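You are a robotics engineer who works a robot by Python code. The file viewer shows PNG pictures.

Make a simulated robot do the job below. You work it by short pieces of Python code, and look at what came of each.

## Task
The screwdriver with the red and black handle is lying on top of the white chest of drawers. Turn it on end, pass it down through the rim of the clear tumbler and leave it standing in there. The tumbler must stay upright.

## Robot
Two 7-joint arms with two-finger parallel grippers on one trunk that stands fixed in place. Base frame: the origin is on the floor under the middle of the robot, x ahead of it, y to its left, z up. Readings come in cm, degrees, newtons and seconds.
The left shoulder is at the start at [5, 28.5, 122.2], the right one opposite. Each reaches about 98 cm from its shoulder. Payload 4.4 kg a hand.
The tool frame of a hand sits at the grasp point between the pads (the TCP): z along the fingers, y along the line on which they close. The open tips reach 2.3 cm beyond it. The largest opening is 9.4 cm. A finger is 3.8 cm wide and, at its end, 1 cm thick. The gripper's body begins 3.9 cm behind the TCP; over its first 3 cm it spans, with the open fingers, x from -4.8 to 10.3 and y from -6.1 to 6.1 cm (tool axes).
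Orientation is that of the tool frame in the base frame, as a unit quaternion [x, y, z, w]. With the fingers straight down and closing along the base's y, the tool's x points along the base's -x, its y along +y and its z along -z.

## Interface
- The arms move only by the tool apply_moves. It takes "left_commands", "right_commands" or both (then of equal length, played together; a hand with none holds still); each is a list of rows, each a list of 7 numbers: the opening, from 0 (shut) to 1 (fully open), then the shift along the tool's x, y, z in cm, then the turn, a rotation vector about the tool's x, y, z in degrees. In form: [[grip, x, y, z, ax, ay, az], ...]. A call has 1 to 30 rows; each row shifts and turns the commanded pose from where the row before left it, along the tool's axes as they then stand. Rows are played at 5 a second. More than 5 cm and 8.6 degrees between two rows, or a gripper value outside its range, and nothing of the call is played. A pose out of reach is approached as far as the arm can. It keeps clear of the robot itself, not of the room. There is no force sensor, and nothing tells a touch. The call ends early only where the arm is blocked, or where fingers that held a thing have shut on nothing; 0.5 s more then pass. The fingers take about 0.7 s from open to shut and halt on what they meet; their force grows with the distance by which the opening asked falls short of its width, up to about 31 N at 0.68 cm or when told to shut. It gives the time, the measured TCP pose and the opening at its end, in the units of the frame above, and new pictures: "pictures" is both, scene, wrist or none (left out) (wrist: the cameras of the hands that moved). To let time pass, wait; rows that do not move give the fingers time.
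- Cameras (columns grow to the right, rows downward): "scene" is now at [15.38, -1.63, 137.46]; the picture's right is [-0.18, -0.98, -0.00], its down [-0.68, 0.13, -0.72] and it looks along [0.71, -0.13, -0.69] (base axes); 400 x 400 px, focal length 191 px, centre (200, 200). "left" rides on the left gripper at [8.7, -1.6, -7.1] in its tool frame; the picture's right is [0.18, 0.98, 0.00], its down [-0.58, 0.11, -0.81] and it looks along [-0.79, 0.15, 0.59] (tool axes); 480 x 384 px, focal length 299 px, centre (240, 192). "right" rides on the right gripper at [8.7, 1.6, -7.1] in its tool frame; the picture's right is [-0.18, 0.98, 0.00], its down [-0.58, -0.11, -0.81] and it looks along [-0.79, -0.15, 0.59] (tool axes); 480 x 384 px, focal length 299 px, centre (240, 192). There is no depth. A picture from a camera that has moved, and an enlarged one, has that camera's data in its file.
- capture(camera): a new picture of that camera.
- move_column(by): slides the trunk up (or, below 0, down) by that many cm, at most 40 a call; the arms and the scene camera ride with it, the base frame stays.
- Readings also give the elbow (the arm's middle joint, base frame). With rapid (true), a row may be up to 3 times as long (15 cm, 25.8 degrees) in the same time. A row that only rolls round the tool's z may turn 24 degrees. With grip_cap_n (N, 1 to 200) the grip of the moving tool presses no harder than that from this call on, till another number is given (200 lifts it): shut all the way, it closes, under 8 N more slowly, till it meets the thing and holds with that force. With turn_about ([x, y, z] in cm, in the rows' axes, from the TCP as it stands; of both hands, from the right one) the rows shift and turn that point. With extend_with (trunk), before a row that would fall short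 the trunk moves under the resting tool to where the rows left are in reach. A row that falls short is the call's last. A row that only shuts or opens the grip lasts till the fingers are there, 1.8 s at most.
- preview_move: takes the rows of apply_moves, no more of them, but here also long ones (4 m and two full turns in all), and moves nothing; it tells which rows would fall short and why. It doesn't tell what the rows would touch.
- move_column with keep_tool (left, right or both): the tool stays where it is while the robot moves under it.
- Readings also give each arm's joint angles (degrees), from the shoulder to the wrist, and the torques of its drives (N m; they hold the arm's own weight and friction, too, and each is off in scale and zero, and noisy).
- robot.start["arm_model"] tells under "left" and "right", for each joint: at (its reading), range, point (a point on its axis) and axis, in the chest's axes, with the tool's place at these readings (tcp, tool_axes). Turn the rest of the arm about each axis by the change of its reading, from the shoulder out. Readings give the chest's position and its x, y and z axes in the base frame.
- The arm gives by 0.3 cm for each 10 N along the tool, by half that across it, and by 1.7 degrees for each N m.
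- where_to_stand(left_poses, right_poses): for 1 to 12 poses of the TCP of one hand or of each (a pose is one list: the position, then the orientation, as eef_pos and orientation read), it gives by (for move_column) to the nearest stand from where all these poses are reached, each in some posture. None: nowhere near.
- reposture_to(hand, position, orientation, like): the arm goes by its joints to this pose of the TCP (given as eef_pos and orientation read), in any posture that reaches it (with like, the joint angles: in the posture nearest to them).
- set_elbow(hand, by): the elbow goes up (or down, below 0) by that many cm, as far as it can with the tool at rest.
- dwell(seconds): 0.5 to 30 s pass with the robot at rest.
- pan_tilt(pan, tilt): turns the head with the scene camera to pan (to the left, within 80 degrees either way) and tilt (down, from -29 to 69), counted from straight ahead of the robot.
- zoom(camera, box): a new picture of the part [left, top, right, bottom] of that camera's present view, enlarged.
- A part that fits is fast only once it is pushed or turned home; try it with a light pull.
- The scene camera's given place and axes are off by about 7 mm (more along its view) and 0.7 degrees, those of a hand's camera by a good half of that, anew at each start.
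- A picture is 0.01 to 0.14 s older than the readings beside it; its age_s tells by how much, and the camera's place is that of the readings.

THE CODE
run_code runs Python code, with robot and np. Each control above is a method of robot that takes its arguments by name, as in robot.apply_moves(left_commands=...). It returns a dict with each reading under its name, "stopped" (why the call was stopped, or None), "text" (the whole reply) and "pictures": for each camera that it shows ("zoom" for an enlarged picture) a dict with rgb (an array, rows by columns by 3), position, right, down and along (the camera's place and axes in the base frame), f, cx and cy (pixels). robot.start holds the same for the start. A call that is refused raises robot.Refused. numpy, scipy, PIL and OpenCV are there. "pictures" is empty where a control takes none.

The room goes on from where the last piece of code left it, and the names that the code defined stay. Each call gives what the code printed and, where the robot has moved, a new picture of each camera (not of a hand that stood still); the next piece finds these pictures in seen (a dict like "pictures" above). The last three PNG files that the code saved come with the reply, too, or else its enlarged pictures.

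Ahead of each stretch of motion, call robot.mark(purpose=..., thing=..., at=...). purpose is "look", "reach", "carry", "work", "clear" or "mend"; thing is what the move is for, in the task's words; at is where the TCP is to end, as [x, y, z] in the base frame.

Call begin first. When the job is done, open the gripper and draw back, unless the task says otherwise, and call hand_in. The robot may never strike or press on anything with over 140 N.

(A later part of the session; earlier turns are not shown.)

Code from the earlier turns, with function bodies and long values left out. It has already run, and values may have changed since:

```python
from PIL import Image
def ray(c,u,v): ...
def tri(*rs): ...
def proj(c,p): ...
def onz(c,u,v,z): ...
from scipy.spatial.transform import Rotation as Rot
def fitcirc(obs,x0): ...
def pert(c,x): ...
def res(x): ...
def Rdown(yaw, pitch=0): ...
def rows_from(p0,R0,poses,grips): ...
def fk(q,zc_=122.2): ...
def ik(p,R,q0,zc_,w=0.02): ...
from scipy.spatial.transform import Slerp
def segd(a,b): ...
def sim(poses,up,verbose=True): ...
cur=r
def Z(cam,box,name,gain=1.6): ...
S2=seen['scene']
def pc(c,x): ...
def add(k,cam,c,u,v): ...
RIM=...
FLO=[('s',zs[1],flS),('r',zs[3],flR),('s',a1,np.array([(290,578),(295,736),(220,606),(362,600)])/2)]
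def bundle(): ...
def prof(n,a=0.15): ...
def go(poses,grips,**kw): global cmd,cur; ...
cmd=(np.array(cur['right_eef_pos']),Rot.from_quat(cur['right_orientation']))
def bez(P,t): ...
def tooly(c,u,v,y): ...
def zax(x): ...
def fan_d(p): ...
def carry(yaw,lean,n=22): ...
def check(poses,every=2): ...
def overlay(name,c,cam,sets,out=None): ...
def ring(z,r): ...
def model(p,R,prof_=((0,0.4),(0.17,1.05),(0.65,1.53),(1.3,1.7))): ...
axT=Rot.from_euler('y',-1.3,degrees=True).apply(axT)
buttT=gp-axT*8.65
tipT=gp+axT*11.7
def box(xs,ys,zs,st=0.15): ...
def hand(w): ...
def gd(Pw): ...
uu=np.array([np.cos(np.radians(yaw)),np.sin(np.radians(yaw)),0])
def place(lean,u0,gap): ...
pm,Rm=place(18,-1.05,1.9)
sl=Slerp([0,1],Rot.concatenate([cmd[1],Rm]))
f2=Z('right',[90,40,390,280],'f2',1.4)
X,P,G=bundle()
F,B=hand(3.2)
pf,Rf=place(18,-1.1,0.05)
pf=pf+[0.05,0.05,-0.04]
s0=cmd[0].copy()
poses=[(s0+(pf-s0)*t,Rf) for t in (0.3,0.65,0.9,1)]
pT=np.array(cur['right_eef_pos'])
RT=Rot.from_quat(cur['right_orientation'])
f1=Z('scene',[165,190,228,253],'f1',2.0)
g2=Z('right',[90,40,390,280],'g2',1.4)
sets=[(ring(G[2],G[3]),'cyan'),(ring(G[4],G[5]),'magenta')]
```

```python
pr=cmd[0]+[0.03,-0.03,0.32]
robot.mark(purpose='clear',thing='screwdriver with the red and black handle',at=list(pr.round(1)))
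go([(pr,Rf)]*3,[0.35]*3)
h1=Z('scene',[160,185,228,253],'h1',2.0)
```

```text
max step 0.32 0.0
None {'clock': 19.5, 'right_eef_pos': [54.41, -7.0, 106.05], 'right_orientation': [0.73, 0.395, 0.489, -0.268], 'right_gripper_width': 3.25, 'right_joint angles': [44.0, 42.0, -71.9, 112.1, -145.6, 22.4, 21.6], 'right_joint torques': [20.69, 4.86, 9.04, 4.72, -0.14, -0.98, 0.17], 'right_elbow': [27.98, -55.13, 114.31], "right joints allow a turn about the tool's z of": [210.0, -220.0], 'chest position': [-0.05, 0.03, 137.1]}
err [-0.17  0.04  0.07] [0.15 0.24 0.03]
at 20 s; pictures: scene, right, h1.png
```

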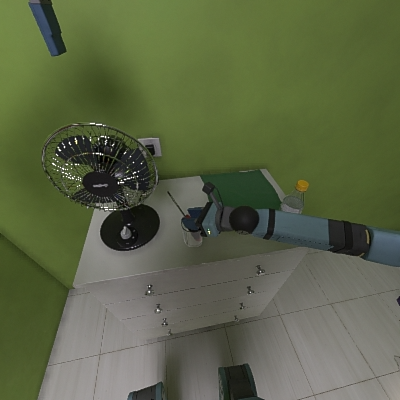

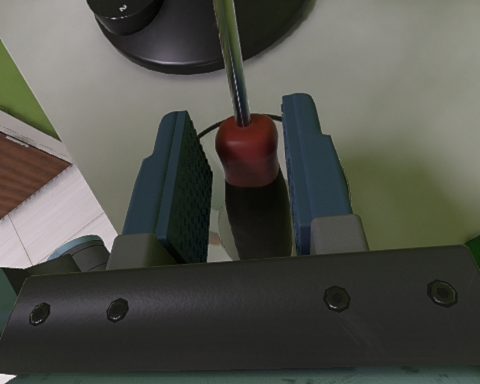

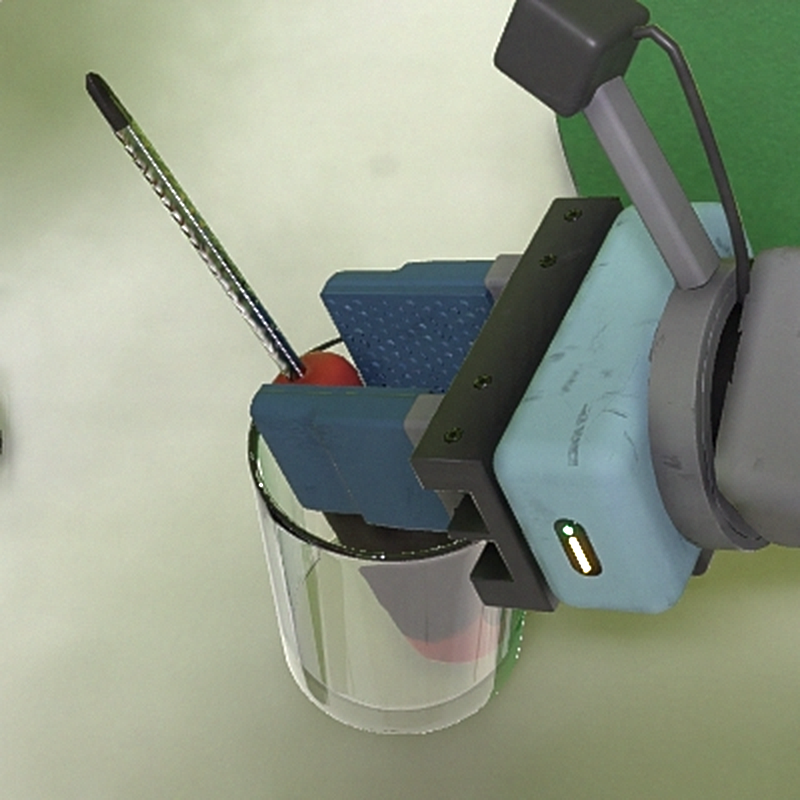

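```python
s0=cmd[0].copy();pe=s0-10*uu+[-1.5,0.5,12]
robot.mark(purpose='clear',thing='screwdriver with the red and black handle',at=list(pe.round(1)))
ts=prof(10,0.35)
poses=[(bez([s0,s0-3.5*uu+[0,0,5.5],pe],t),Rf) for t in ts]
gr=[float(np.clip(0.35+0.65*((p[2]-s0[2])-2.5)/6,0.35,1)) for p,_ in poses]
go(poses,gr)
i1=Z('scene',[150,175,230,255],'i1',2.0)
```

```text
max step 2.65 0.0
None {'clock': 22.0, 'right_eef_pos': [47.65, -14.95, 118.03], 'right_orientation': [0.73, 0.395, 0.489, -0.267], 'right_gripper_width': 9.4, 'right_joint angles': [49.0, 59.5, -67.1, 132.3, -136.1, 27.7, 24.6], 'right_joint torques': [17.63, 7.94, 8.4, 2.88, -0.06, -0.91, 0.12], 'right_elbow': [22.5, -63.79, 122.69], "right joints allow a turn about the tool's z of": [200.0, -230.0], 'chest position': [-0.03, -0.01, 137.16]}
err [ 0.01 -0.02  0.05] [ 0.06  0.2  -0.03]
at 22 s; pictures: scene, right, i1.png
```

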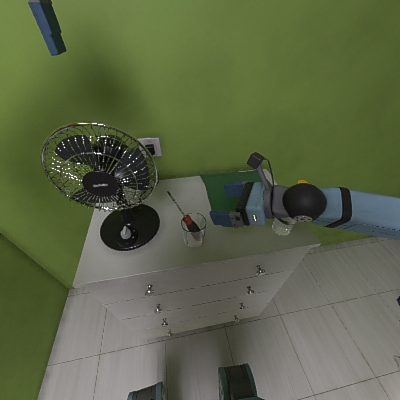

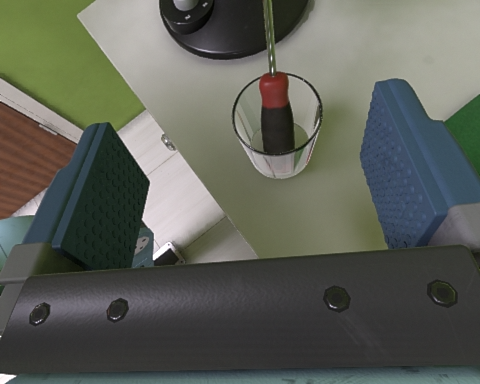

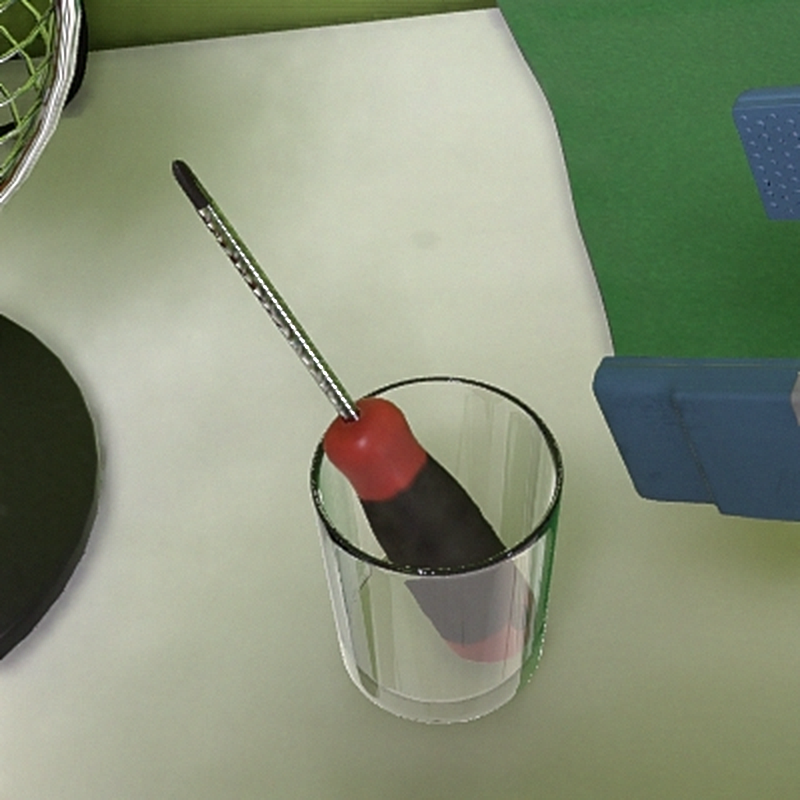

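```python
robot.dwell(seconds=1.5)
j1=Z('scene',[150,175,230,255],'j1',2.0)
overlay('j1',j1,'s',[(ring(G[2],G[3]),'cyan')])
print(np.abs(j1['rgb'].astype(float)-i1['rgb']).mean())
now=robot.capture(camera='scene')['pictures']['scene']
Image.fromarray(np.hstack([S2['rgb'][110:300,30:330],now['rgb'][110:300,30:330]])).resize((1500,475),Image.LANCZOS).point(lambda x:min(255,int(x*1.6))).save('cmp.png')
```

```text
0.89883125
at 23 s; pictures: scene, j1.png, cmp.png
```

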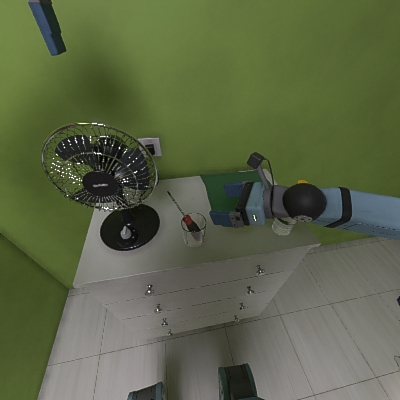

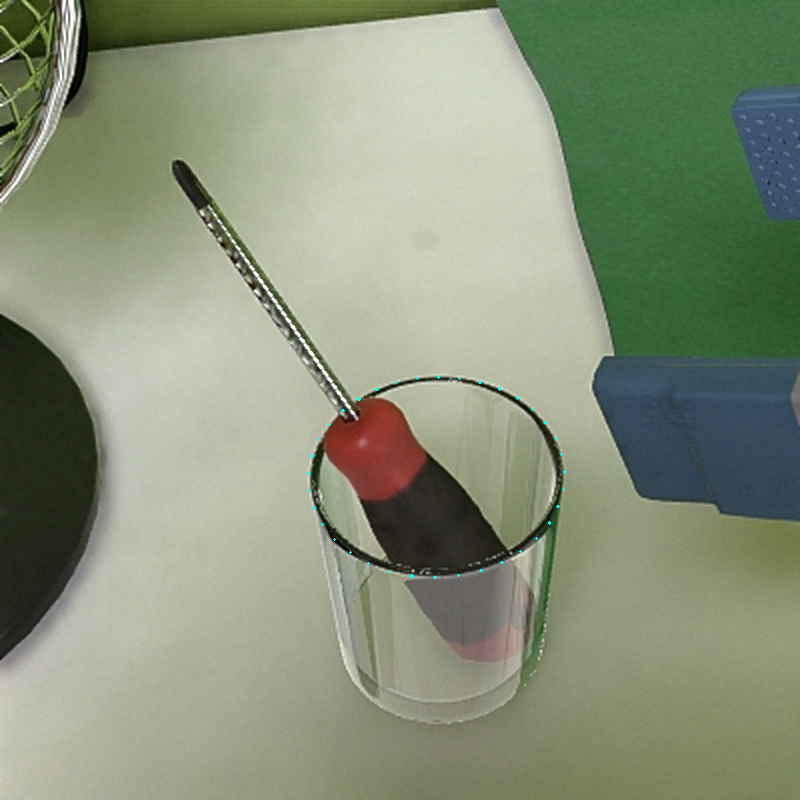

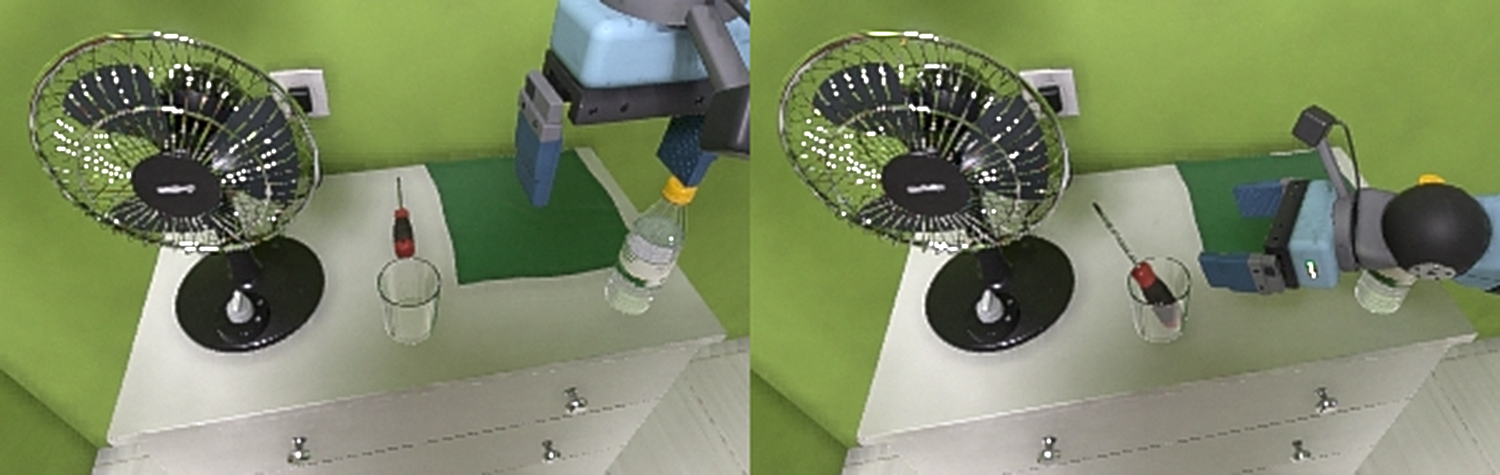

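Request:
hand_in()

```text
Handed in.
```

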